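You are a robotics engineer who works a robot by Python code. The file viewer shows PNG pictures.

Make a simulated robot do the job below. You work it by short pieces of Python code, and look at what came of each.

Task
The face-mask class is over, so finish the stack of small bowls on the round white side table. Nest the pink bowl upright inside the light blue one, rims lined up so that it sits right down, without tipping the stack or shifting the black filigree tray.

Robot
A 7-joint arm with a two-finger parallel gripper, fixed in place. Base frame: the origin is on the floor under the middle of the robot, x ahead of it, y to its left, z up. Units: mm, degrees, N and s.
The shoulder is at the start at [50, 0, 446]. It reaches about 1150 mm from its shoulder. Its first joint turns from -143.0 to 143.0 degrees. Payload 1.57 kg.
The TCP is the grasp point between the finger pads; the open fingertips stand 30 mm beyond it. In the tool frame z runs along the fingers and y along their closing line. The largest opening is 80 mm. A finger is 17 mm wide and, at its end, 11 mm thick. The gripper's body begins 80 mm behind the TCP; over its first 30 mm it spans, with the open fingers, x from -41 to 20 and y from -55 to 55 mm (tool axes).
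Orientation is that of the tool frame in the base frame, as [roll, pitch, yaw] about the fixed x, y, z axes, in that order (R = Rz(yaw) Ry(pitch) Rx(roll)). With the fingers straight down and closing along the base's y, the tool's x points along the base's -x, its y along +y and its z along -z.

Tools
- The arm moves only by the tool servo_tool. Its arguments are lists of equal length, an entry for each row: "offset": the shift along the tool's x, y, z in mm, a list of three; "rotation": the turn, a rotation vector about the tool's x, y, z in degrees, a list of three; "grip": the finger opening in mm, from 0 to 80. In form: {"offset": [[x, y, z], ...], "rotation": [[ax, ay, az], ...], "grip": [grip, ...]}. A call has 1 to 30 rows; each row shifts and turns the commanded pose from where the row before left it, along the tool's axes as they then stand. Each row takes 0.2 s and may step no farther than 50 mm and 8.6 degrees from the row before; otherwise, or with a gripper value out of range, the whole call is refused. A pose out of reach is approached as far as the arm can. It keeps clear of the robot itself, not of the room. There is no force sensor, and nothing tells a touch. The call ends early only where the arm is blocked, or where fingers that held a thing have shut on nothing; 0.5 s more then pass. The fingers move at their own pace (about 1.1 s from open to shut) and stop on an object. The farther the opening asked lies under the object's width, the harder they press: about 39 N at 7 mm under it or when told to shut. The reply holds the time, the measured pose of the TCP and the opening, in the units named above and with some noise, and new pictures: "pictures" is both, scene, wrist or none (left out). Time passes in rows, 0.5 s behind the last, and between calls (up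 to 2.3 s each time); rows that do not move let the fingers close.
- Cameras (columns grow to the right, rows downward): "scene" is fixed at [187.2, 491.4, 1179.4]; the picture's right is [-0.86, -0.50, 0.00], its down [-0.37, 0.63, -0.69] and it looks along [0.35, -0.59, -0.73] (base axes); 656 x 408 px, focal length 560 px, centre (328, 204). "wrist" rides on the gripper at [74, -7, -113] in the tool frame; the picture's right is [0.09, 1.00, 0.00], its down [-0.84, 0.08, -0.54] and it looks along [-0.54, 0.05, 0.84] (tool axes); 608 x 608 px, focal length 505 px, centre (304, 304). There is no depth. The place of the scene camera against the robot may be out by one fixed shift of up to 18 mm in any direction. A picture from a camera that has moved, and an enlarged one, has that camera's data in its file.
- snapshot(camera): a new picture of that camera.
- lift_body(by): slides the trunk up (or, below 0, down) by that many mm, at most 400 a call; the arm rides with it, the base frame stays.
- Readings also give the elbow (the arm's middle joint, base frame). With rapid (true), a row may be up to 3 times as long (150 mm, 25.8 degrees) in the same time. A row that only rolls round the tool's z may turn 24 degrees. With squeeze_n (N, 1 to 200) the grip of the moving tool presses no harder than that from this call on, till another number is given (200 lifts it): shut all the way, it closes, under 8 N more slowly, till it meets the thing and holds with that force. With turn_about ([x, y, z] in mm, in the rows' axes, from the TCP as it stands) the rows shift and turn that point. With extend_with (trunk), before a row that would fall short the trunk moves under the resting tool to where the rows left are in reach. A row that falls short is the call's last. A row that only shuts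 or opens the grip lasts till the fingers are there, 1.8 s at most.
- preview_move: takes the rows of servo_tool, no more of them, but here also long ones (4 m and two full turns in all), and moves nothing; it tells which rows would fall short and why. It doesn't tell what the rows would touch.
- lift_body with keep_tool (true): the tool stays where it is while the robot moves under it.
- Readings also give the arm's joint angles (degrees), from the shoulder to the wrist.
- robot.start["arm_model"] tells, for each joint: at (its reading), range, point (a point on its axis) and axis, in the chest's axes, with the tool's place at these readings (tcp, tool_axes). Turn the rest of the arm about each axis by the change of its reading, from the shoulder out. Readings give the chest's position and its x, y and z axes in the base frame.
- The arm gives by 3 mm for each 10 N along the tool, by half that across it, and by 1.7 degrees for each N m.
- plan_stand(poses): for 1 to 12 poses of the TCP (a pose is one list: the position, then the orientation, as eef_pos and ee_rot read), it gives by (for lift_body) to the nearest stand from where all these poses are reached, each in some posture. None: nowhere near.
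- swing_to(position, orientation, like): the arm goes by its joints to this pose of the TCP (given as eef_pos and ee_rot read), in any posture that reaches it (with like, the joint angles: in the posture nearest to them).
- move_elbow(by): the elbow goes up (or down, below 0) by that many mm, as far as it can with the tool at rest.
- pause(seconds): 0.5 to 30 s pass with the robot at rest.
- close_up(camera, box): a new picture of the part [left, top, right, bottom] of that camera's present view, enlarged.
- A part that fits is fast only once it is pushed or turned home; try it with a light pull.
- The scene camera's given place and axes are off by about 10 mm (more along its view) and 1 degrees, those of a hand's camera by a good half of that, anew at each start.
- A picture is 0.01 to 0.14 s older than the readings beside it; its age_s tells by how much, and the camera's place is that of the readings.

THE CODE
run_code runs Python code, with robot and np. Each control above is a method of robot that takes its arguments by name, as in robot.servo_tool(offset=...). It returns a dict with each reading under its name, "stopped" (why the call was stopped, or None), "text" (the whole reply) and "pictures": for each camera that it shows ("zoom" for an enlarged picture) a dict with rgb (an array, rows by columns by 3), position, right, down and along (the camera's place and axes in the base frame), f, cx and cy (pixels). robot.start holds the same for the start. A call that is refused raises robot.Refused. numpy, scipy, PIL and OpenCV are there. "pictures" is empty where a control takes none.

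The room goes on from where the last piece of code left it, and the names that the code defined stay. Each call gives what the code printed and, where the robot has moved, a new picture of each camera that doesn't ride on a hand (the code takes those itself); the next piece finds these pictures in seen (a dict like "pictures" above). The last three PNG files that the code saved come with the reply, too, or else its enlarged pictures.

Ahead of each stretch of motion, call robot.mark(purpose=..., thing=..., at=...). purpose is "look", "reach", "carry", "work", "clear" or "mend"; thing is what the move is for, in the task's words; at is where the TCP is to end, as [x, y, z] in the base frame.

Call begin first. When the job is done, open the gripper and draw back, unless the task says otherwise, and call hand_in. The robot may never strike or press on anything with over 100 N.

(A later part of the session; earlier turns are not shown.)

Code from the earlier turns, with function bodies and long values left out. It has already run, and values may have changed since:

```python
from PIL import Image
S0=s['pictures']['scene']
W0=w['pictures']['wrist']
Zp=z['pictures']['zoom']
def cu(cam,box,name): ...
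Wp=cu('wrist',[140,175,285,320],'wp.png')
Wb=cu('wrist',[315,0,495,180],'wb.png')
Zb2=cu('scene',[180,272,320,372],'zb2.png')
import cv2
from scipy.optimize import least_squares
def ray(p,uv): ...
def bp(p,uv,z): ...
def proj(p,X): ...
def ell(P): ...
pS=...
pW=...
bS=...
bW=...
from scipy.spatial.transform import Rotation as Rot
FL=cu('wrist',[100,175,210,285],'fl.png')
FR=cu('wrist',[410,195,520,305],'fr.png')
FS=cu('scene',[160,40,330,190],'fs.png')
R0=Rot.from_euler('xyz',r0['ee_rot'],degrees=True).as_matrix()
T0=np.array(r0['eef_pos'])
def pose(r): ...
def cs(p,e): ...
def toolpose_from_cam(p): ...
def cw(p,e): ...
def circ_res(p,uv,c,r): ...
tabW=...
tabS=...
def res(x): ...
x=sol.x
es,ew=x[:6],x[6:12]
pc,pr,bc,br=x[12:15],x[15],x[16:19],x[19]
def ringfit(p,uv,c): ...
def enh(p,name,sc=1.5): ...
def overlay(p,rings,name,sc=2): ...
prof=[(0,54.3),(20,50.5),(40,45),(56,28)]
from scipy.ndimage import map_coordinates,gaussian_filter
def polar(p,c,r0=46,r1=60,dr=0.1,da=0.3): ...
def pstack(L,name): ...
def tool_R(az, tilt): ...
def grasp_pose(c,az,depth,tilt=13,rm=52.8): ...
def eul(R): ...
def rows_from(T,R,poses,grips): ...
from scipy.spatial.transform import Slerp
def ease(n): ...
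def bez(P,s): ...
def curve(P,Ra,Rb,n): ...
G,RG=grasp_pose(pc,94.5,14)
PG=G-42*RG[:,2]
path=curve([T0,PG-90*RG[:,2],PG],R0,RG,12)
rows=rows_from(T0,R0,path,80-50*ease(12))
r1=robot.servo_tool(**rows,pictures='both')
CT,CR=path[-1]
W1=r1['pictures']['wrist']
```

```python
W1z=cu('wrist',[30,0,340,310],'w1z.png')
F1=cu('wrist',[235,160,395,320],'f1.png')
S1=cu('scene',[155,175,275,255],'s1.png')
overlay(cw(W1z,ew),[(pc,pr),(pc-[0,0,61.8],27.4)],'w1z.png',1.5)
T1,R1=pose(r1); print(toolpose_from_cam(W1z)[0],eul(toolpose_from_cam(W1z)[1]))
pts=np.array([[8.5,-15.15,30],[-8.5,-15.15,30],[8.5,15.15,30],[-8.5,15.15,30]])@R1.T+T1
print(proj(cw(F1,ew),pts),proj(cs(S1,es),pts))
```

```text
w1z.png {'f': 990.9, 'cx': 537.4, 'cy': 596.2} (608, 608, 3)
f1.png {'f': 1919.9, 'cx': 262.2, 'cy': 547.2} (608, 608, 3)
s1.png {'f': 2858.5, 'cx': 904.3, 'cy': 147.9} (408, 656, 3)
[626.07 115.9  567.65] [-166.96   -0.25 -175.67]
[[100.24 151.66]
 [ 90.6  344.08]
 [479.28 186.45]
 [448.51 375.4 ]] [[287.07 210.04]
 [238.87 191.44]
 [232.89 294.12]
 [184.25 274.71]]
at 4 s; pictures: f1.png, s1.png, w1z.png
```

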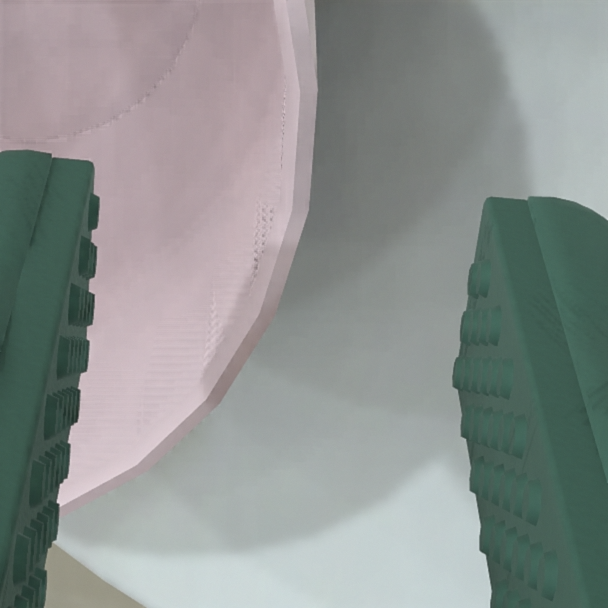

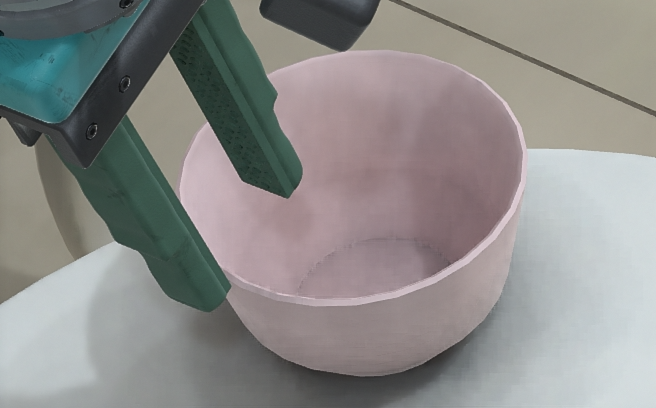

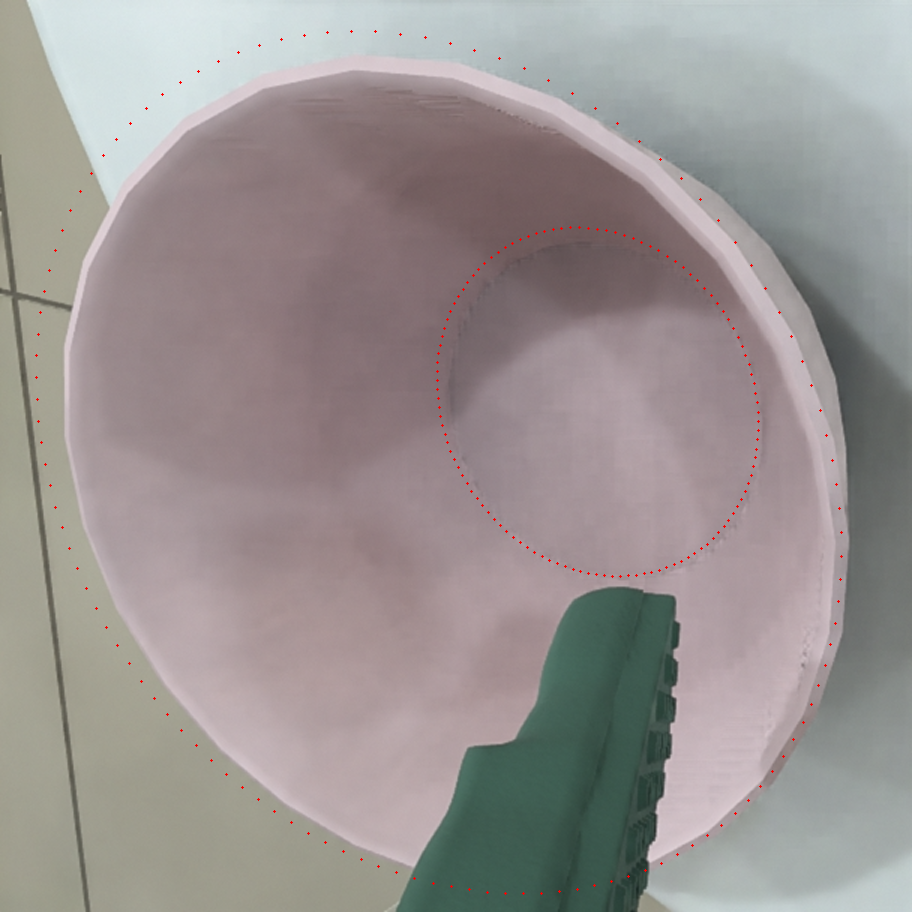

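```python
for i in range(5):
    q=robot.snapshot(camera='wrist'); t,R=toolpose_from_cam(q['pictures']['wrist']); print(t,eul(R),[k for k in q])
pW1=np.array([(355,56),(456,64),(559,100),(657,165),(840,448),(849,545),(841,636),(815,718),(772,785),(713,834),(357,848),(285,805),(218,748),(160,680),(116,603),(82,518),(65,433),(64,347),(83,263),(123,187),(182,121),(261,77)])/1.5
tabW1=np.array([(80,0),(100,62),(132,134),(505,610),(570,655),(650,699),(740,736),(980,797),(1080,803),(1210,803)])/2
def poly_res(p,uv,c,r,ph):
    P=bp(p,uv,c[2])-c; a=np.degrees(np.arctan2(P[:,1],P[:,0])); d=np.radians((a-ph)%15-7.5)
    return np.hypot(P[:,0],P[:,1])*np.cos(d)-r*np.cos(np.radians(7.5))
Ta,Ra=toolpose_from_cam(W1z)
E=dict(pS=pS,pW=pW,pW1=pW1,bS=bS,bW=bW)
def res2(x):
    es,ew=x[:6],x[6:12]; pc,pr,bc,br=x[12:15],x[15],x[16:19],x[19]; tc,tr=x[20:23],x[23]; dl,hw,tz=x[24:27]; e1=x[27:33]
    o=[es[:3]/12,es[3:]/0.8,ew[:3]/5,ew[3:]/0.5,[(dl-.5)/.5,(hw-8.5)/.3,(tz-30)/.5,(pr-br)/.1],e1[:3]/.4,e1[3:]/.08]
    f=lambda pts:np.array(pts)@R0.T+T0; g=lambda pts:np.array(pts)@Ra.T+Ta
    h=40.15+dl; k=15.15+dl
    o.append((proj(cw(FL,ew),f([[hw,-h,tz],[-hw,-h,tz]]))-[(424,109),(438,385)]).ravel()/5)
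    o.append((proj(cw(FR,ew),f([[hw,h,tz],[-hw,h,tz]]))-[(184,131),(117,393)]).ravel()/5)
    o.append((proj(cw(F1,ew),g([[hw,-k,tz],[hw,k,tz]]))-[(95,160),(485,196)]).ravel()/3)
    o.append((proj(cs(FS,es),f([[-hw,-h,tz],[hw,-h,tz],[hw,h,tz]]))-[(386,229),(418,240),(301,357)]).ravel()/2.5)
    o.append((proj(cs(S1,es),g([[-hw,-k,tz],[hw,-k,tz],[hw,k,tz]]))-[(241,180),(288,199),(232,286)]).ravel()/3)
    o+= [poly_res(cs(Zp,es),E['pS'],pc,pr,12)/.7,poly_res(cw(Wp,ew),E['pW'],pc,pr,12)/.4,poly_res(cs(cw(W1z,ew),e1),E['pW1'],pc,pr,12)/.3,poly_res(cs(Zb2,es),E['bS'],bc,br,9)/.7,poly_res(cw(Wb,ew),E['bW'],bc,br,9)/.4]
    o+= [circ_res(cs(S0,es),tabS,tc,tr)/3,circ_res(cw(W0,ew),tabW,tc,tr)/2,circ_res(cw(W1,ew),tabW1,tc,tr)/1.5]
    return np.concatenate(o)
sol=least_squares(res2,np.r_[x[:24],.5,8.5,30,np.zeros(6)]); x2=sol.x
sd=np.sqrt(np.diag(np.linalg.inv(sol.jac.T@sol.jac)))
print(x2[:6],x2[6:12],x2[12:16],x2[16:20],x2[20:24],x2[24:],sep='\n'); print(sd); print(sol.fun[:50],np.std(sol.fun[50:]))
es,ew=x2[:6],x2[6:12]; pc,pr,bc,br=x2[12:15],x2[15],x2[16:19],x2[19]
pstack([(cs(Zp,es),pc),(cw(Wp,ew),pc),(cs(cw(W1z,ew),x2[27:33]),pc),(cs(Zb2,es),bc),(cw(Wb,ew),bc)],'pol.png')
```

```text
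[626.07 115.9  567.65] [-166.96   -0.25 -175.67] ['stopped', 'text', 'taken', 'pictures']
[626.07 115.9  567.65] [-166.96   -0.25 -175.67] ['stopped', 'text', 'taken', 'pictures']
[626.07 115.9  567.65] [-166.96   -0.25 -175.67] ['stopped', 'text', 'taken', 'pictures']
[626.07 115.9  567.65] [-166.96   -0.25 -175.67] ['stopped', 'text', 'taken', 'pictures']
[626.07 115.9  567.65] [-166.96   -0.25 -175.67] ['stopped', 'text', 'taken', 'pictures']
[-6.49  3.21 -5.64  0.2   0.51 -0.15]
[-8.98  1.   -2.2   0.57  0.41 -0.09]
[635.2   49.62 503.6   55.64]
[474.46 194.89 519.46  55.73]
[513.83 169.82 436.05 238.83]
[ 0.48  8.31 30.09 -0.08 -0.31  0.05 -0.02 -0.01 -0.02]
[1.74 2.51 2.15 0.16 0.12 0.17 0.43 0.3  1.01 0.11 0.07 0.14 0.62 0.52 1.04 0.18 0.6  0.51 1.33 0.18 1.41 0.98 3.3  1.68 0.2  0.12 0.49 0.34 0.34
 0.36 0.07 0.07 0.08]
[-0.54  0.27 -0.47  0.25  0.64 -0.18 -1.8   0.2  -0.44  1.14  0.82 -0.17 -0.04 -0.65  0.18 -0.88 -0.2  -0.77  0.12 -0.27 -0.13 -0.28  0.03 -0.06
 -0.32  0.03  0.19  0.3  -0.01  0.57  0.13  0.12  0.1  -0.03 -0.19  0.23  0.03  0.87  0.84  0.08  0.49  0.36  0.36  0.03  0.57 -0.33 -1.34 -1.35
 -0.04  0.79] 0.7710342382082479
at 4 s; pictures: pol.png
```

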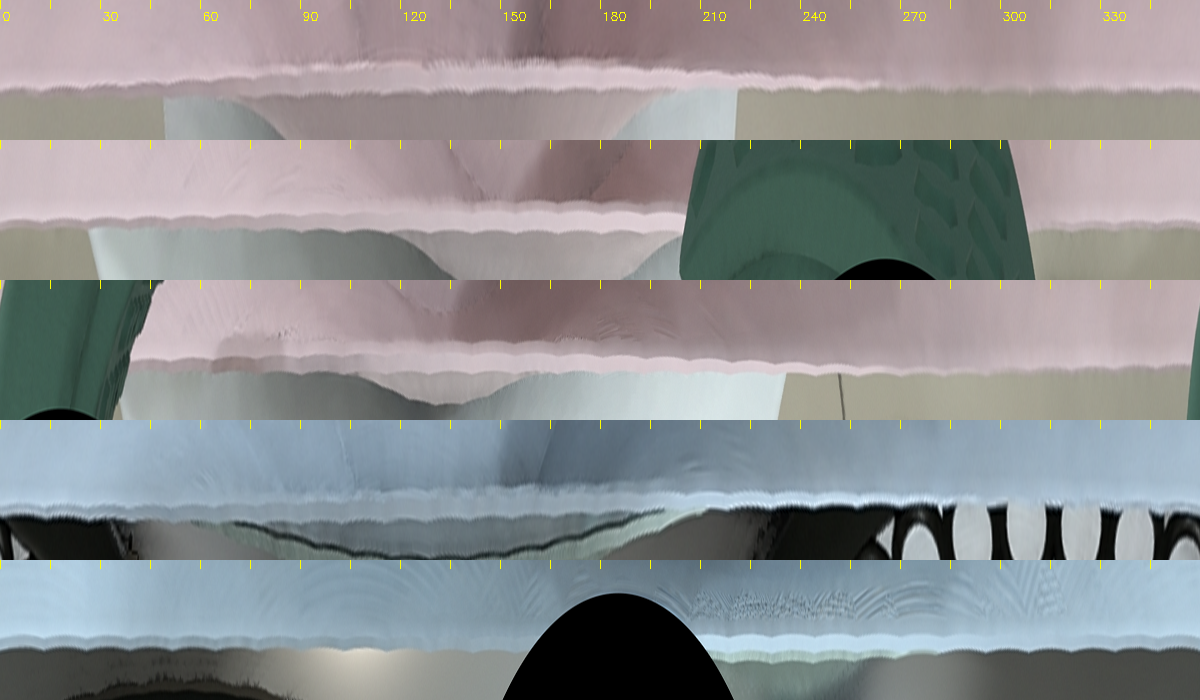

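```python
for p,azs in((cw(W1z,ew),(104,159)),(cs(Zp,es),(62,209)),(cw(Wp,ew),(112,))):
    d=p['position']-pc
    for a in azs:
        u=np.array([np.cos(np.radians(a)),np.sin(np.radians(a))]); print(a,np.degrees(np.arctan2(d[:2]@u-55.3,d[2])))
print('knee',ringfit(cs(Zp,es),np.array([(445,655),(487,684),(535,702),(590,712),(640,714),(690,708),(735,693),(805,648),(850,604),(875,565)])/2,pc))
print('floor',ringfit(cw(W1z,ew),np.array([(450,400),(460,320),(510,260),(590,241),(465,470),(520,540),(620,577),(700,560),(750,500),(763,440)])/1.5,pc))
print('green rim inner',ringfit(cs(Zb2,es),[(205,305),(250,328),(295,336),(340,334),(385,321),(430,293),(460,260)],bc))
```

```text
104 13.148254303048859
159 13.899437539646986
62 10.502050858822352
209 10.687296399807506
112 12.778672154434023
knee (array([47.87, 44.21]), np.float64(0.46603718836387986))
floor (array([63.09, 27.97]), np.float64(0.2981589792133274))
green rim inner (array([ 9.54, 54.83]), np.float64(0.1594343737122697))
at 4 s; pictures: none, as the robot has not moved
```

```python
G,RG=grasp_pose(pc,94.5,14,rm=54.3)
bias=np.array([0.8,0.6,-0.7])   # commanded minus measured
Gc=G+bias
path=curve([CT,Gc-18*RG[:,2],Gc],CR,RG,6)
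rows=rows_from(CT,CR,path,[30,26,22,18,14,14])
robot.mark(purpose='reach',thing='pink bowl',at=G.tolist())
r2=robot.servo_tool(**rows,pictures='wrist'); print(r2['text'])
CT,CR=path[-1]; print(CT,G)
W2=r2['pictures']['wrist']; print(toolpose_from_cam(W2)[0],eul(toolpose_from_cam(W2)[1]))
overlay(cw(W2,ew),[(pc,pr)],'w2.png',1.5)
S2=cu('scene',[160,175,280,255],'s2.png')
F2=cu('wrist',[235,160,395,320],'f2.png')
```

```text
t: 5.2
eef_pos: [630.4, 107.8, 518.9]
ee_rot: [-167.1, 0.0, -175.7]
opening: 13.8
joint angles: [-6.0, 13.1, -8.9, 16.8, 1.1, 24.9, 12.6]
elbow: [419.5, 124.3, 883.1]
joints allow a turn about the tool's z of: [160.0, -190.0]
trunk travel left (down, up): [-166.0, 44.0]
chest position: [0.7, 0.9, 529.5]
chest axes: [[1.0, 0.0, -0.0023], [0.0, 1.0, -0.0018], [0.0023, 0.0018, 1.0]]
[631.46 107.94 518.49] [630.66 107.34 519.19]
[629.92 108.79 520.21] [-166.89   -0.07 -175.67]
s2.png {'f': 2858.5, 'cx': 878.8, 'cy': 147.9} (408, 656, 3)
f2.png {'f': 1919.9, 'cx': 262.2, 'cy': 547.2} (608, 608, 3)
at 5 s; pictures: scene, w2.png, s2.png, f2.png
```

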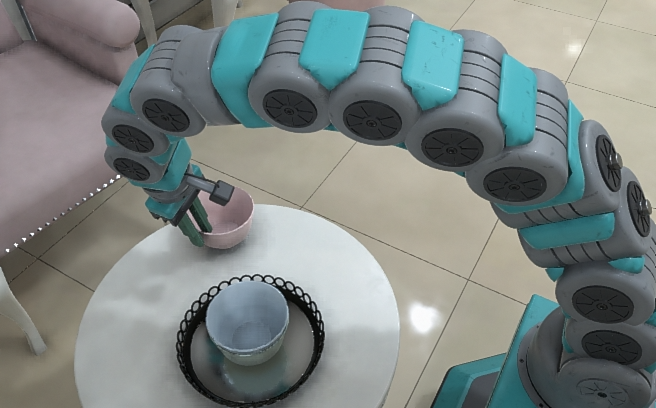

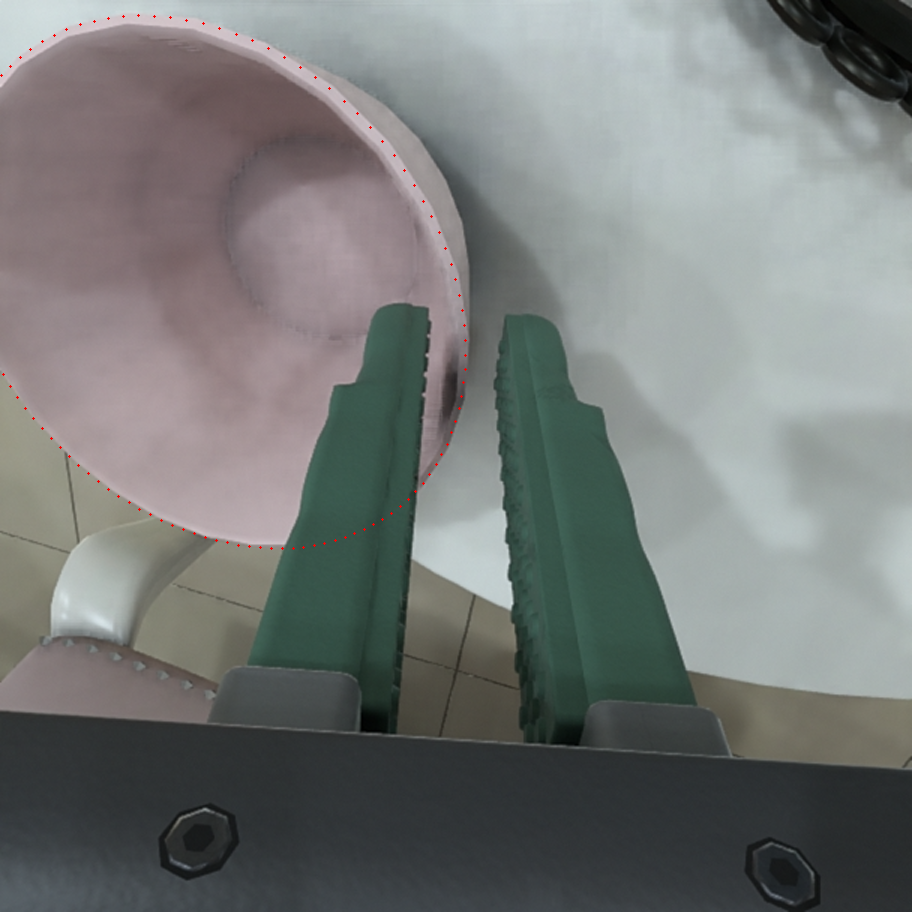

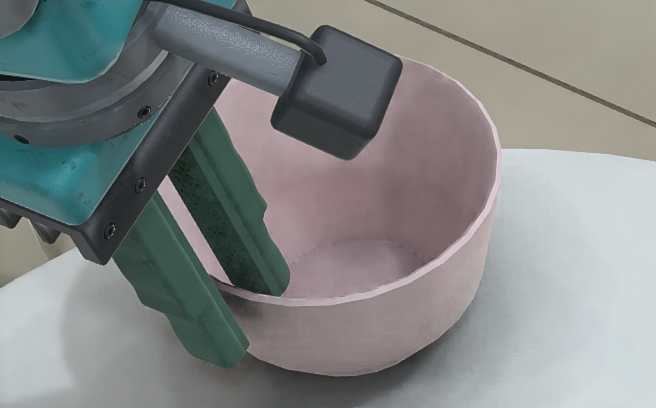

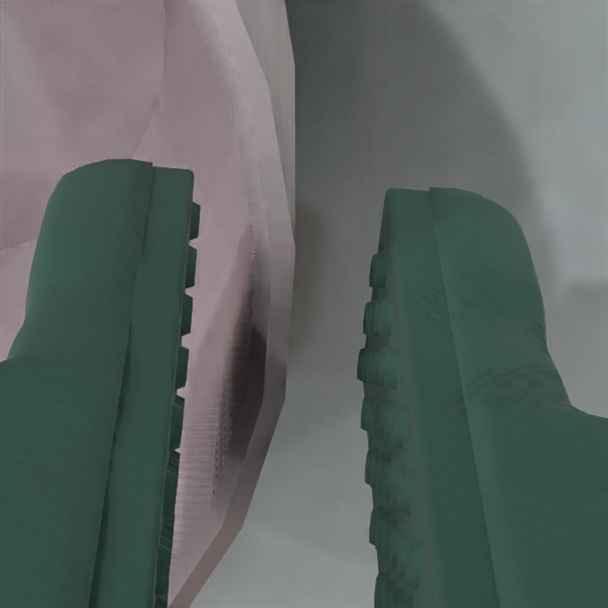

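```python
W2z=cu('wrist',[0,0,380,380],'w2z.png')
Image.fromarray(W2z['rgb']).resize((1216,1216),Image.BICUBIC).save('w2z.png')
pstack([(cw(W2z,ew),pc),(cw(W2z,ew),pc+[.6,-.3,-1.2])],'pol.png')
```

```text
w2z.png {'f': 808.4, 'cx': 486.4, 'cy': 486.4} (608, 608, 3)
at 5 s; pictures: w2z.png, pol.png
```

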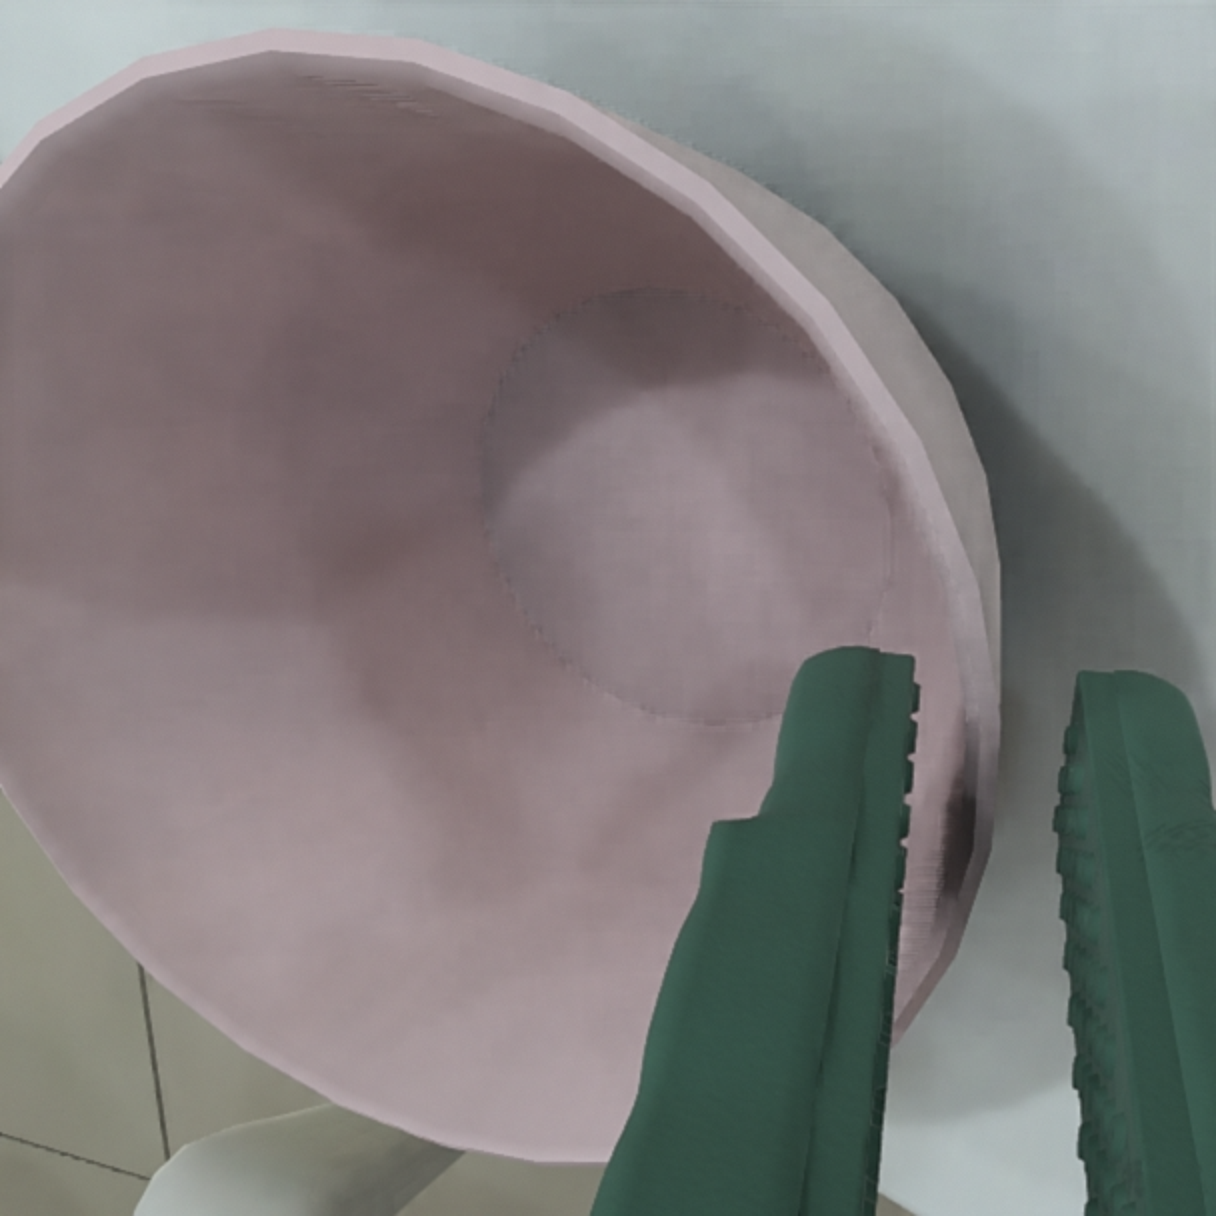

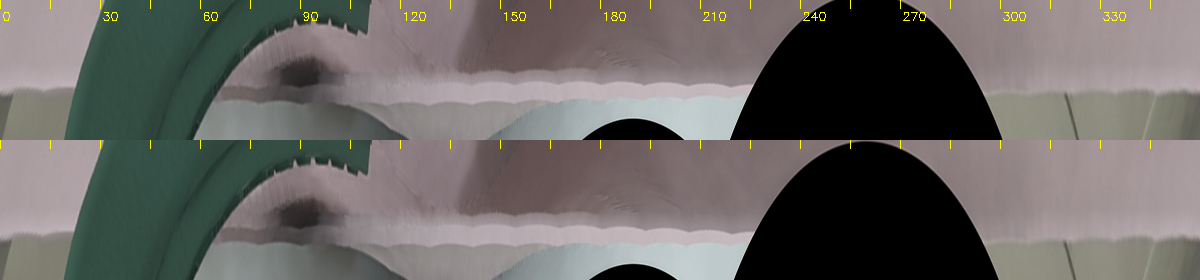

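```python
V2={222:(35,124),207:(138,60),192:(270,29),177:(420,38),162:(572,92),147:(711,183),132:(828,303),117:(917,440),102:(973,582),87:(998,719),72:(991,846),57:(958,955),12:None,357:(540,1163),342:(443,1144),327:(345,1107),312:(250,1052),297:(158,978),282:(75,889)}
def pnp(p,V,c0,r,free_r=False):
    k=[a for a in V if V[a] is not None]; uv=np.array([V[a] for a in k],float); a=np.radians(k)
    def f(v):
        X=Rot.from_rotvec(np.radians(v[3:6])).apply(np.c_[r*np.cos(a),r*np.sin(a),0*a])+v[:3]
        return (proj(p,X)-uv).ravel()
    s=least_squares(f,np.r_[c0,0,0,0]); return s.x,s.fun
uv=np.array([v for v in V2.values() if v])/2
P=bp(cw(W2z,ew),uv,pc[2]-.7)-pc; ang=np.degrees(np.arctan2(P[:,1],P[:,0]))%360; print(ang)
V2={int(round((a-12)/15)*15+12):u for a,u in zip(ang,uv)}
v,f=pnp(cw(W2z,ew),V2,pc,pr); print(v,f)
Tb,Rb=toolpose_from_cam(W2z); u=tool_R(94.5,13)[1]
print('rim pt in tool',Rb.T@(v[:3]+Rot.from_rotvec(np.radians(v[3:])).apply(54.3*u)-Tb),'centre',Rb.T@(v[:3]-Tb))
```

```text
[219.2  206.49 193.29 179.95 166.88 154.13 141.44 128.68 115.94 103.24  90.34  77.53  12.89   0.45 347.79 335.05 321.81 308.55]
[634.4   49.6  503.23  -2.6    2.04  -1.4 ] [-18.51   3.59  -8.5   -3.91   4.55  -3.56  18.32   5.01  30.5   18.72 -20.29 -23.66  -6.47 -15.09   0.9   -4.4    0.52   5.28  -4.72  10.64 -14.09
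  12.25  -5.    -9.94 -15.83 -13.51  22.11   7.47  12.31   8.22   2.92   6.02]
rim pt in tool [-1.14 -0.61 19.96] centre [ -0.02 -53.97  30.  ]
at 5 s; pictures: none, as the robot has not moved
```

```python
ST=360/28
V2={round((a-.3)/ST)*ST+.3:u for a,u in zip(ang,uv)}
v,f=pnp(cw(W2z,ew),V2,pc,pr); print(v,f)
print('rim pt in tool',Rb.T@(v[:3]+Rot.from_rotvec(np.radians(v[3:])).apply(54.3*u-0)-Tb),'centre',Rb.T@(v[:3]-Tb))
P=bp(cw(W1z,ew),pW1,pc[2])-pc; ang1=np.degrees(np.arctan2(P[:,1],P[:,0]))%360
V1={round((a-.3)/ST)*ST+.3:u for a,u in zip(ang1,pW1)}
print(pnp(cw(W1z,ew),V1,pc,pr))
P=bp(cw(Wb,ew),[(42,258),(42,300),(54,360),(78,420),(111,467),(155,503),(205,527),(262,536),(322,534),(382,520),(574,222),(570,280)],bc[2])-bc
a=np.degrees(np.arctan2(P[:,1],P[:,0]))%360; print(a,a%ST)
```

```text
[634.75  50.28 503.81  -0.39   0.31  -0.13] [ 0.7  -0.48  1.79 -0.83  0.75 -0.07 -1.36  1.   -2.44  0.38 -1.48  0.06  0.12 -0.25  1.1  -0.21  1.73  0.24  0.81  0.84  0.13  0.04 -1.08 -0.83
  2.09  0.34  0.15 -0.22 -0.81 -0.9  -1.51 -1.13 -0.69  0.17  0.01  1.63]
rim pt in tool [-0.38 -0.49 17.31] centre [ -0.42 -53.46  29.29]
(array([635.82,  49.64, 502.74,  -0.35,   1.11,  -0.73]), array([ 0.53,  0.48,  1.08,  1.33,  0.67,  2.16, -1.35,  0.53, -3.96, -1.85, -0.18, -0.04,  0.29,  0.93, -0.16,  0.19, -0.03, -0.12,  2.3 ,  0.94,
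       -0.74, -1.54,  0.05, -1.08,  1.32,  0.31,  1.91,  1.5 ,  0.07,  2.26,  0.14,  3.32, -0.86,  1.19, -0.65, -1.06, -0.58, -2.48, -0.57, -3.54,
        0.56, -1.73,  0.75, -1.23]))
[272.05 280.52 293.39 307.64 320.77 334.15 347.38   1.1   15.21  29.18 105.91  94.33] [ 2.05 10.52 10.53 11.92 12.2  12.72  0.24  1.1   2.36  3.46  3.06  4.33]
at 5 s; pictures: none, as the robot has not moved
```

```python
r3=robot.servo_tool(offset=[[0,0,0]],rotation=[[0,0,0]],grip=[0],pictures='wrist'); print(r3['text'])
W3z=cu('wrist',[0,0,380,380],'w3z.png')
if r3['stopped'] is None:
    B,RB=grasp_pose(bc+[0,0,14],94.5,12.7,rm=54.3)
    robot.mark(purpose='carry',thing='pink bowl',at=B.tolist())
    path=curve([CT,CT+[0,0,20],CT+[-4,4,35]],CR,CR,5)
    r4=robot.servo_tool(**rows_from(CT,CR,path,[0]*5),pictures='wrist'); print(r4['text'])
    CT,CR=path[-1]
    W4z=cu('wrist',[0,0,380,380],'w4z.png')
```

```text
t: 6.0
eef_pos: [630.1, 107.8, 519.2]
ee_rot: [-167.0, 0.0, -175.7]
opening: 2.2
joint angles: [-6.0, 13.1, -8.9, 16.8, 1.1, 24.9, 12.6]
elbow: [418.4, 124.4, 884.5]
joints allow a turn about the tool's z of: [160.0, -190.0]
trunk travel left (down, up): [-166.0, 44.0]
chest position: [0.7, 0.9, 529.5]
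chest axes: [[1.0, 0.0, -0.0022], [0.0, 1.0, -0.0018], [0.0022, 0.0018, 1.0]]
w3z.png {'f': 808.4, 'cx': 486.4, 'cy': 486.4} (608, 608, 3)
t: 7.3
eef_pos: [628.8, 112.2, 553.0]
ee_rot: [-167.0, -0.1, -175.7]
opening: 1.7
joint angles: [-6.2, 12.5, -8.7, 15.9, 1.2, 26.7, 12.2]
elbow: [404.1, 126.8, 902.6]
joints allow a turn about the tool's z of: [160.0, -190.0]
trunk travel left (down, up): [-166.0, 44.0]
chest position: [0.7, 1.0, 529.5]
chest axes: [[1.0, 0.0, -0.0022], [0.0, 1.0, -0.0018], [0.0022, 0.0018, 1.0]]
w4z.png {'f': 808.4, 'cx': 486.4, 'cy': 486.4} (608, 608, 3)
at 7 s; pictures: scene, w3z.png, w4z.png
```

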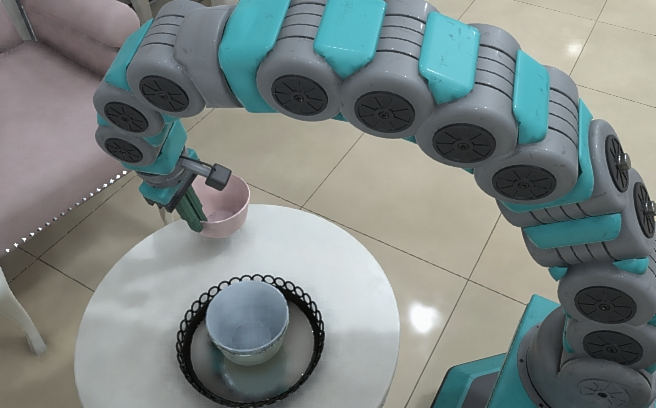

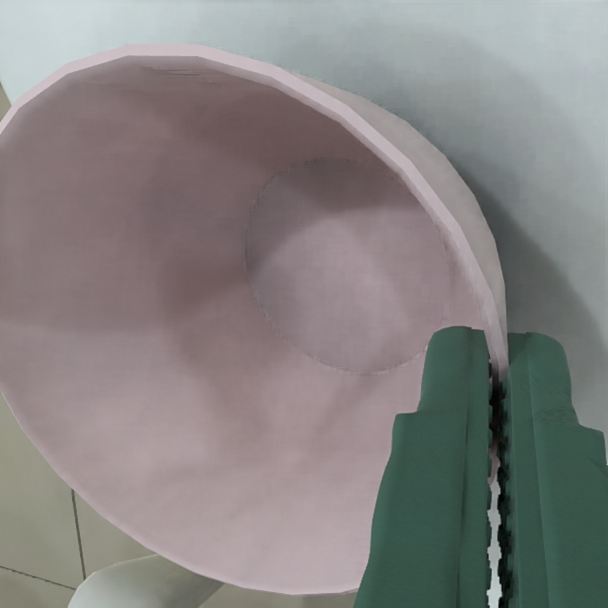

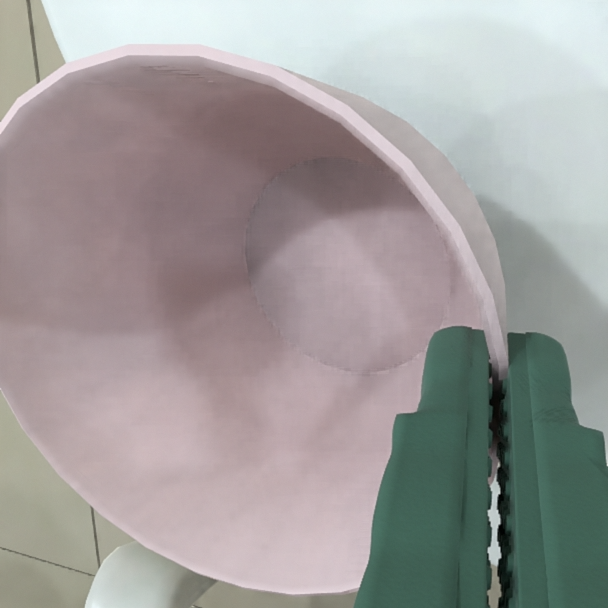

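```python
Image.fromarray(W4z['rgb']).resize((1216,1216),Image.BICUBIC).save('w4z.png')
S4=cu('scene',[155,165,275,245],'s4.png')
```

```text
s4.png {'f': 2858.5, 'cx': 904.3, 'cy': 198.9} (408, 656, 3)
at 7 s; pictures: w4z.png, s4.png
```

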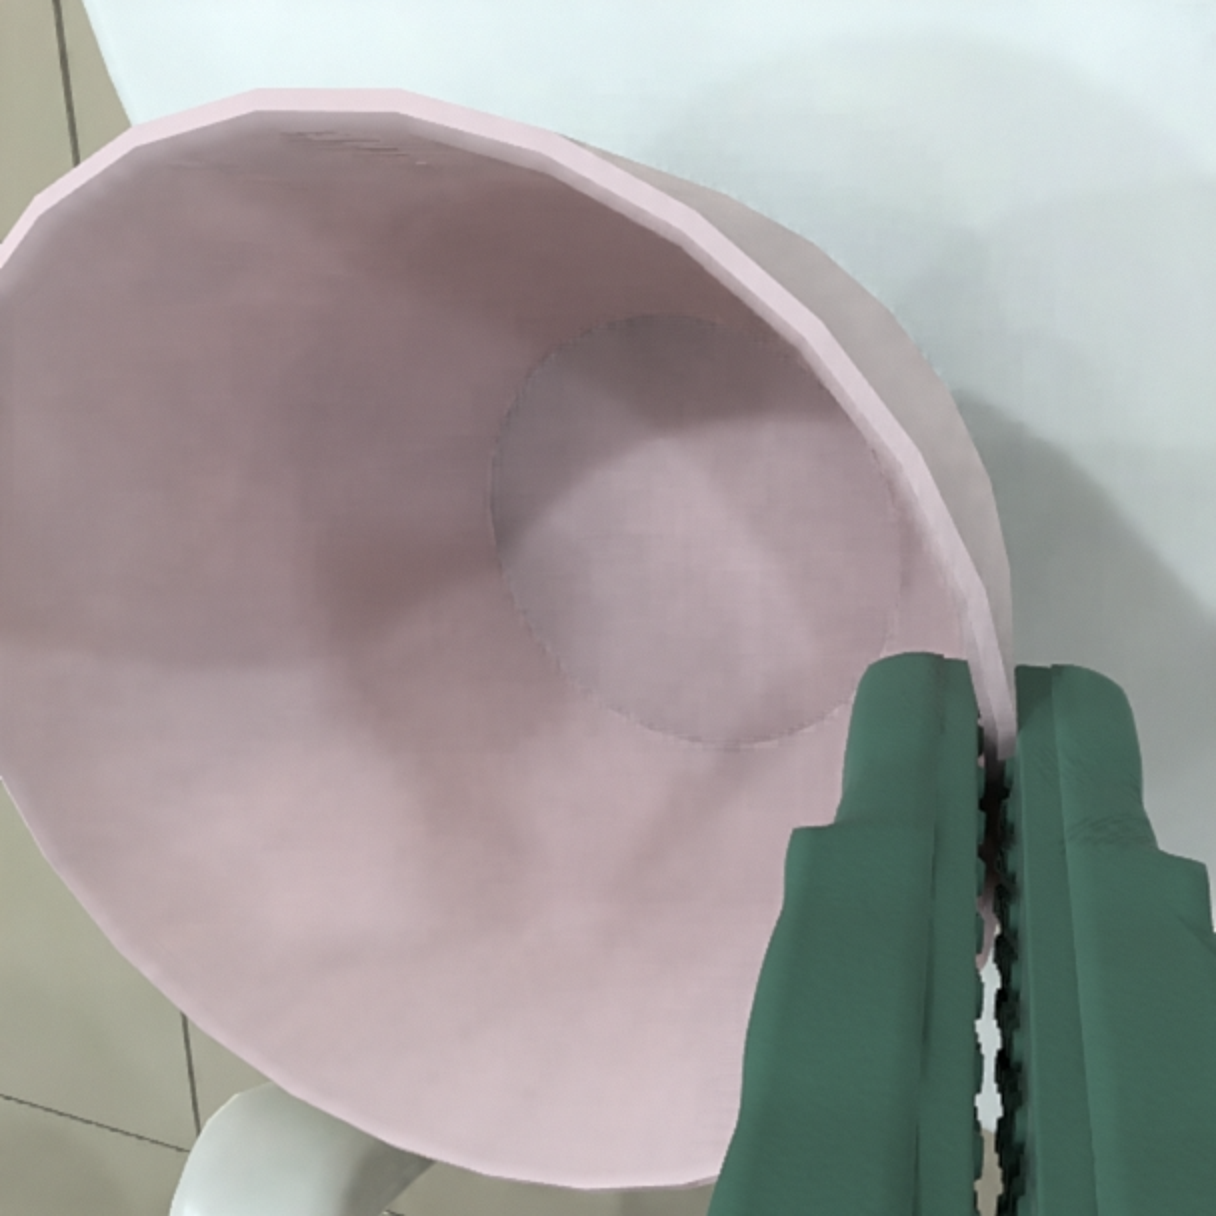

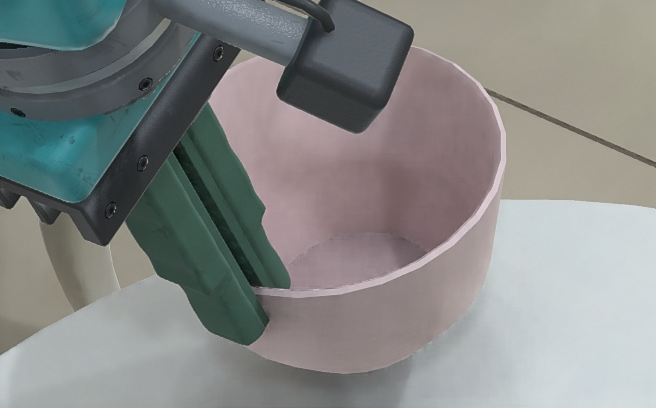

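```python
def bowlfit(p,V,floor,c0,fd=63.1,fr=28.0,wf=1.0,r=None):
    r=r or pr
    a=np.radians(list(V)); uv=np.array(list(V.values()),float)
    def f(v):
        Rb=Rot.from_rotvec(np.radians(v[3:6])).as_matrix()
        X=np.c_[r*np.cos(a),r*np.sin(a),0*a]@Rb.T+v[:3]
        d=ray(p,floor)@Rb; o=Rb.T@(p['position']-v[:3]); t=(-fd-o[2])/d[:,2]; Q=o+d*t[:,None]
        return np.r_[(proj(p,X)-uv).ravel(),wf*4*(np.hypot(Q[:,0],Q[:,1])-fr)]
    s=least_squares(f,np.r_[c0,0,0,0]); return s.x,s.fun
fl2=np.array([(480,470),(495,385),(560,310),(650,287),(740,303),(495,560),(545,645),(620,703),(720,726),(780,716),(890,560),(880,620)])/2
v2,f=bowlfit(cw(W2z,ew),V2,fl2,pc); print(v2,f)
k=[17,16,15,14,13,12,11,10,9,1,0,-1,-2,-3,-4,-5]
uv4=np.array([(34,196),(130,126),(255,89),(402,90),(556,131),(700,211),(824,322),(920,455),(982,593),(588,1189),(490,1175),(388,1143),(289,1093),(198,1027),(112,946),(42,852)])/2
V4={i*ST+.3:u for i,u in zip(k,uv4)}
fl4=np.array([(489,490),(505,410),(570,337),(660,313),(750,327),(505,585),(555,668),(630,722),(730,748),(800,735),(902,580),(895,635)])/2
v4,f=bowlfit(cw(W4z,ew),V4,fl4,pc+[0,0,35]); print(v4,f)
print(pnp(cw(W4z,ew),V4,pc+[0,0,35],pr)[0])
T4,R4=toolpose_from_cam(W4z); Rb4=Rot.from_rotvec(np.radians(v4[3:])).as_matrix()
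c_tool=R4.T@(v4[:3]-T4); Rb_tool=R4.T@Rb4
print(T4,eul(R4),c_tool,Rb_tool[:,2],c_tool+Rb_tool@(54.3*u))
def ov3(p,L,name,sc=2):
    im=cv2.resize(p['rgb'],None,fx=sc,fy=sc,interpolation=cv2.INTER_CUBIC); a=np.linspace(0,2*np.pi,120)
    for c,Rb,d,r,col in L:
        for q in proj(p,np.c_[r*np.cos(a),r*np.sin(a),0*a-d]@Rb.T+c)*sc: cv2.circle(im,tuple(int(round(k)) for k in q),1,col,-1)
    Image.fromarray(im).save(name)
ov3(cs(S4,es),[(v4[:3],Rb4,d,r,(255,0,0)) for d,r in((0,pr),(47.9,44.2),(63.1,28))],'o.png')
```

```text
[634.78  50.26 503.82  -0.4    0.1   -0.09] [ 1.02 -0.24  2.13 -0.61  1.06  0.11 -1.13  1.1  -2.31  0.38 -1.46 -0.05  0.07 -0.46  1.   -0.48  1.61 -0.02  0.69  0.63  0.02 -0.06 -1.2  -0.8
  1.76  0.96 -0.23  0.44 -1.22 -0.23 -1.94 -0.48 -1.12  0.77 -0.38  2.17 -0.76  0.69  0.61 -0.52  1.21  0.53  1.79  1.55  0.36  0.73 -0.49  1.63]
[635.4   56.77 538.1   -0.8    1.01   3.05] [ 0.72 -0.77  2.1  -0.79  2.11 -0.87  0.22 -0.5  -1.76  0.32 -1.81  0.62 -1.02  0.63 -0.07 -0.5   1.38 -0.06 -0.12  1.96 -1.35  1.42 -0.44  0.87
  0.37  0.83 -0.16  0.86  0.82  1.04 -0.71  1.1  -0.38  0.43  0.12 -0.27  2.37  1.07  2.68  0.89  1.56  2.08  0.45  2.74]
[635.44  56.69 537.85  -1.25   1.34   2.97]
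[627.29 112.9  554.16] [-167.02   -0.24 -175.68] [ -3.93 -51.54  28.34] [-0.01 -0.21 -0.98] [-0.87  1.44 16.82]
at 7 s; pictures: o.png
```

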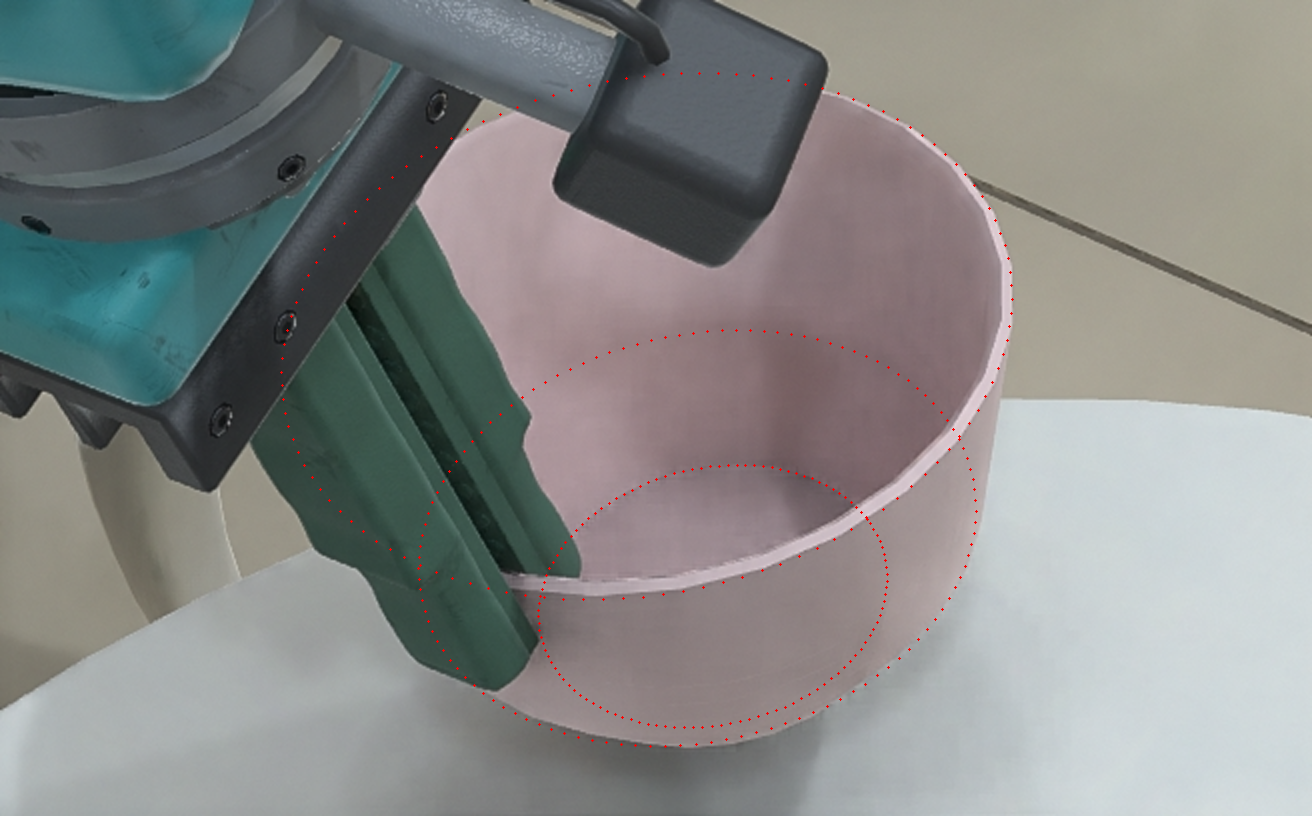

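```python
im=polar(cw(Wb,ew),bc,r0=53.5,r1=58,dr=.05).astype(float)
g=gaussian_filter(im[...,2],(2,1)); e=np.argmin(np.gradient(g,axis=0),0)*.05+53.5
A=np.arange(0,360,.3); m=(A<85)|(A>285)
M=np.c_[np.ones(m.sum()),*[fn(np.radians(A[m]*k)) for k in(1,2,28) for fn in(np.cos,np.sin)]]
co=np.linalg.lstsq(M,e[m],rcond=None)[0]; phb=np.degrees(np.arctan2(co[-1],co[-2]))/28; print('blue phase',phb,np.hypot(*co[-2:]))
yaw=(phb-3.35+ST/2)%ST-ST/2+3.05; print('bowl yaw',yaw)
Rb_goal=Rot.from_rotvec(np.radians([-0.2,0.05,yaw])).as_matrix()
RP=Rb_goal@Rb_tool.T; RP=Rot.from_matrix(RP).as_matrix()
dR=Rot.from_matrix(R4.T@CR).as_matrix(); bias=CT-T4; print('bias',bias,eul(RP))
def tcp_for(c): return np.array(c)-RP@c_tool
H=tcp_for(bc+[0,0,80])+bias
path=curve([CT,CT+[-8,8,95],H+[25,-22,55],H],CR,RP@dR,15)
for t,R in path:
    c=t-bias+R@dR.T@c_tool; print(c, round(np.hypot(*(c-bc)[:2]),1), round(c[2]-67-bc[2],1))
rows=rows_from(CT,CR,path,[0]*15); pv=robot.preview_move(**rows)['text']; print(pv)
```

```text
blue phase 0.05523603489949624 0.13574241610835852
bowl yaw -0.24476396510050424
bias [ 0.17 -0.96 -0.66] [-167.58    0.76 -178.98]
[635.1   57.04 540.93] 211.7 -45.5
[633.76  58.2  549.18] 209.9 -37.3
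[630.24  61.24 562.04] 205.3 -24.4
[623.12  67.38 577.74] 195.8 -8.7
[611.56  77.33 593.84] 180.6 7.4
[595.9   90.79 608.06] 160.0 21.6
[577.27 106.78 619.03] 135.4 32.6
[557.09 124.08 626.13] 108.8 39.7
[536.78 141.5  629.18] 82.1 42.7
[517.69 157.86 628.27] 56.9 41.8
[501.12 172.05 623.74] 35.1 37.3
[488.28 183.05 616.46] 18.2 30.0
[479.9  190.23 608.27] 7.2 21.8
[475.67 193.86 601.86] 1.6 15.4
[474.46 194.89 599.46] 0.0 13.0
every row is in reach
at 7 s; pictures: scene
```

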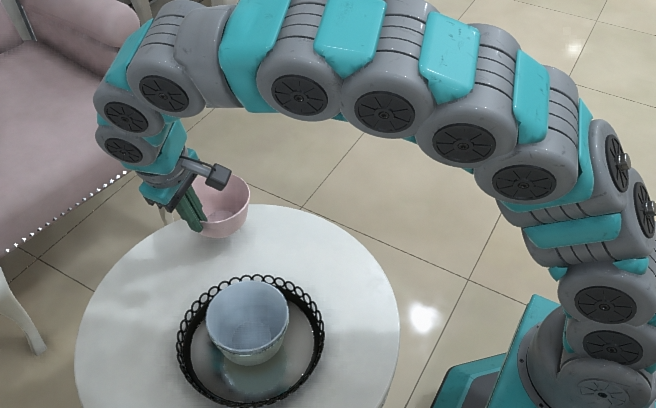

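```python
robot.mark(purpose='carry',thing='pink bowl',at=tcp_for(bc+[0,0,14]).tolist())
r5=robot.servo_tool(**rows,pictures='wrist'); print(r5['text'])
CT,CR=path[-1]
W5=r5['pictures']['wrist']; T5,R5=toolpose_from_cam(W5); print(CT,T5,eul(R5))
W5z=cu('wrist',[0,0,380,380],'w5z.png')
ov3(cw(W5z,ew),[(T5+R5@c_tool,R5@Rb_tool,0,pr,(255,0,0)),(bc,np.eye(3),0,pr,(255,255,0))],'w5z.png')
S5=cu('scene',[165,235,335,385],'s5.png')
```

```text
t: 10.6
eef_pos: [469.6, 249.6, 614.2]
ee_rot: [-167.5, 0.8, -178.9]
opening: 1.7
joint angles: [-20.4, 6.9, -13.8, 19.2, 14.5, 28.6, 26.9]
elbow: [256.0, 214.6, 953.1]
joints allow a turn about the tool's z of: [150.0, -220.0]
trunk travel left (down, up): [-166.0, 44.0]
chest position: [-0.3, 1.6, 531.3]
chest axes: [[1.0, 0.0, -0.0012], [0.0, 1.0, -0.0025], [0.0012, 0.0025, 1.0]]
[469.47 250.27 615.33] [470.34 250.8  615.76] [-167.46    0.72 -178.81]
w5z.png {'f': 808.4, 'cx': 486.4, 'cy': 486.4} (608, 608, 3)
s5.png {'f': 1524.5, 'cx': 540.2, 'cy': -84.3} (408, 656, 3)
at 11 s; pictures: scene, w5z.png, s5.png
```

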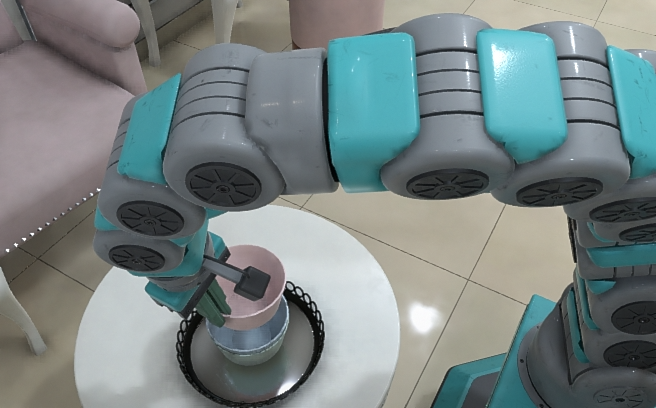

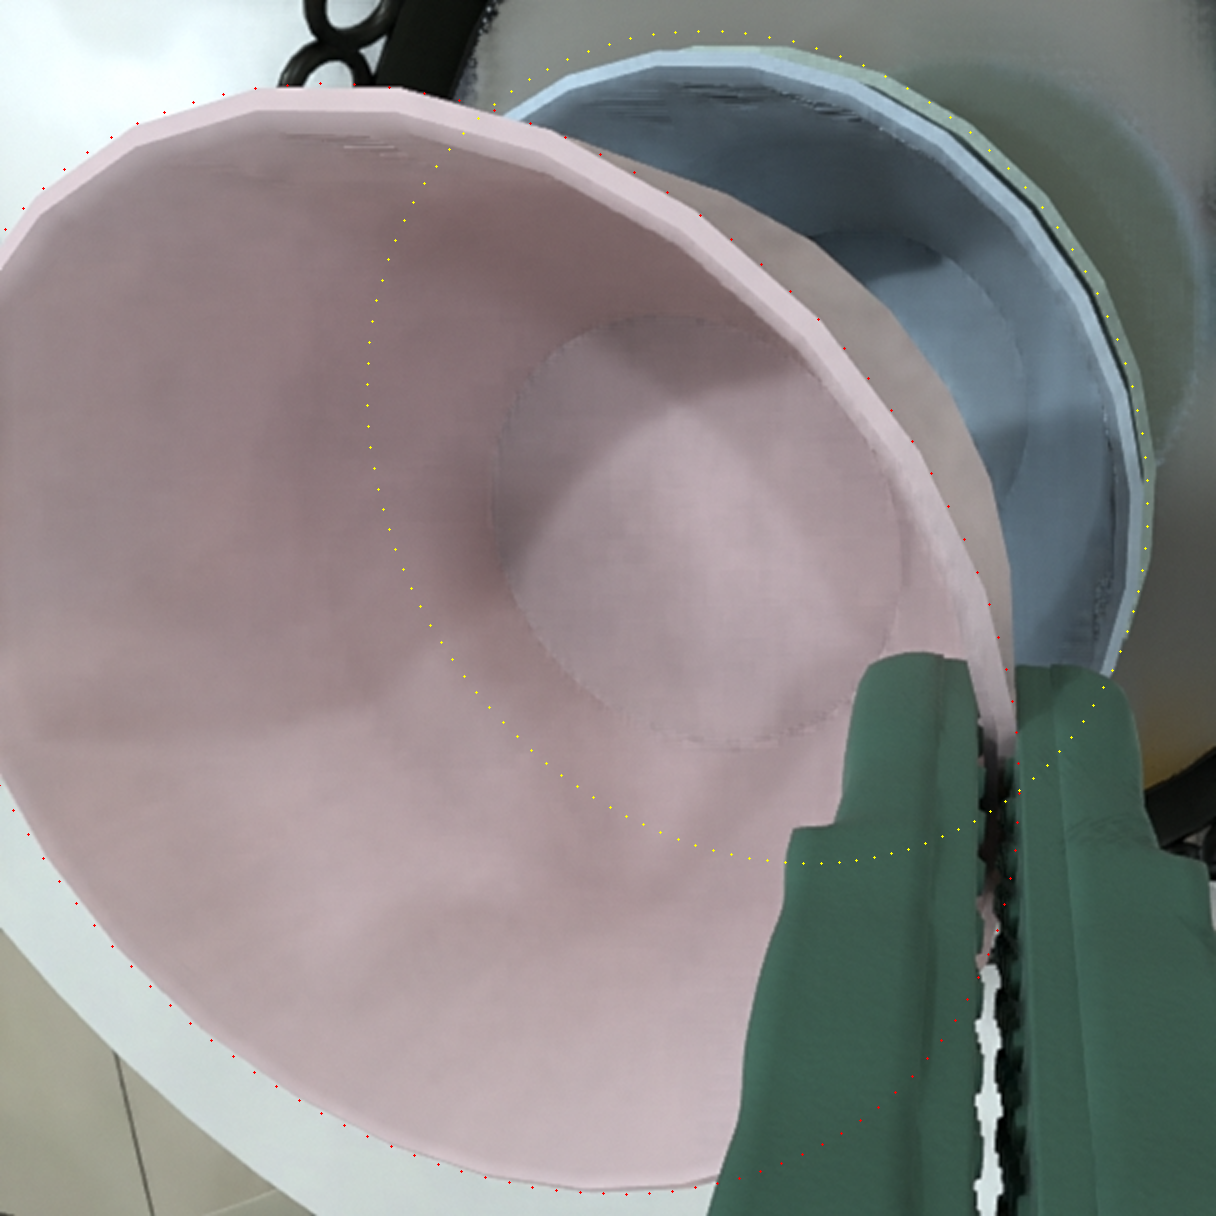

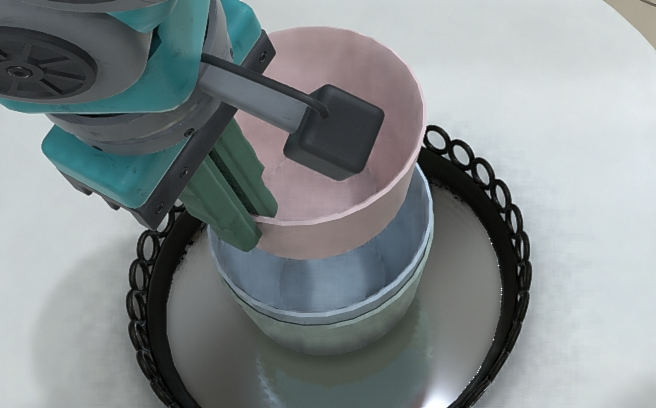

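```python
W5b=cu('wrist',[150,0,375,225],'w5b.png')
Image.fromarray(W5b['rgb']).resize((1216,1216),Image.BICUBIC).save('w5b.png')
uv5=np.array([(568,74),(659,51),(763,52),(869,80),(965,134),(1043,209),(1098,298),(1132,391),(1143,484),(1137,570),(1117,650)])/2
P=bp(cw(W5z,ew),uv5,bc[2]-4)-bc; a=np.degrees(np.arctan2(P[:,1],P[:,0]))%360; print(a/ST,np.hypot(P[:,0],P[:,1]))
S5b=cu('scene',[190,238,310,372],'s5b.png')
ov3(cs(S5b,es),[(T5+R5@c_tool,R5@Rb_tool,0,pr,(255,0,0)),(bc,np.eye(3),0,pr,(255,255,0))],'s5b.png')
```

```text
w5b.png {'f': 1365.3, 'cx': 416.1, 'cy': 821.5} (608, 608, 3)
[16.2  15.16 14.05 12.93 11.85 10.81  9.81  8.84  7.88  6.93  5.98] [54.62 53.89 53.6  53.86 54.33 54.67 54.65 54.74 54.54 54.63 55.19]
s5b.png {'f': 1706.6, 'cx': 565.5, 'cy': -103.5} (408, 656, 3)
at 11 s; pictures: w5b.png, s5b.png
```

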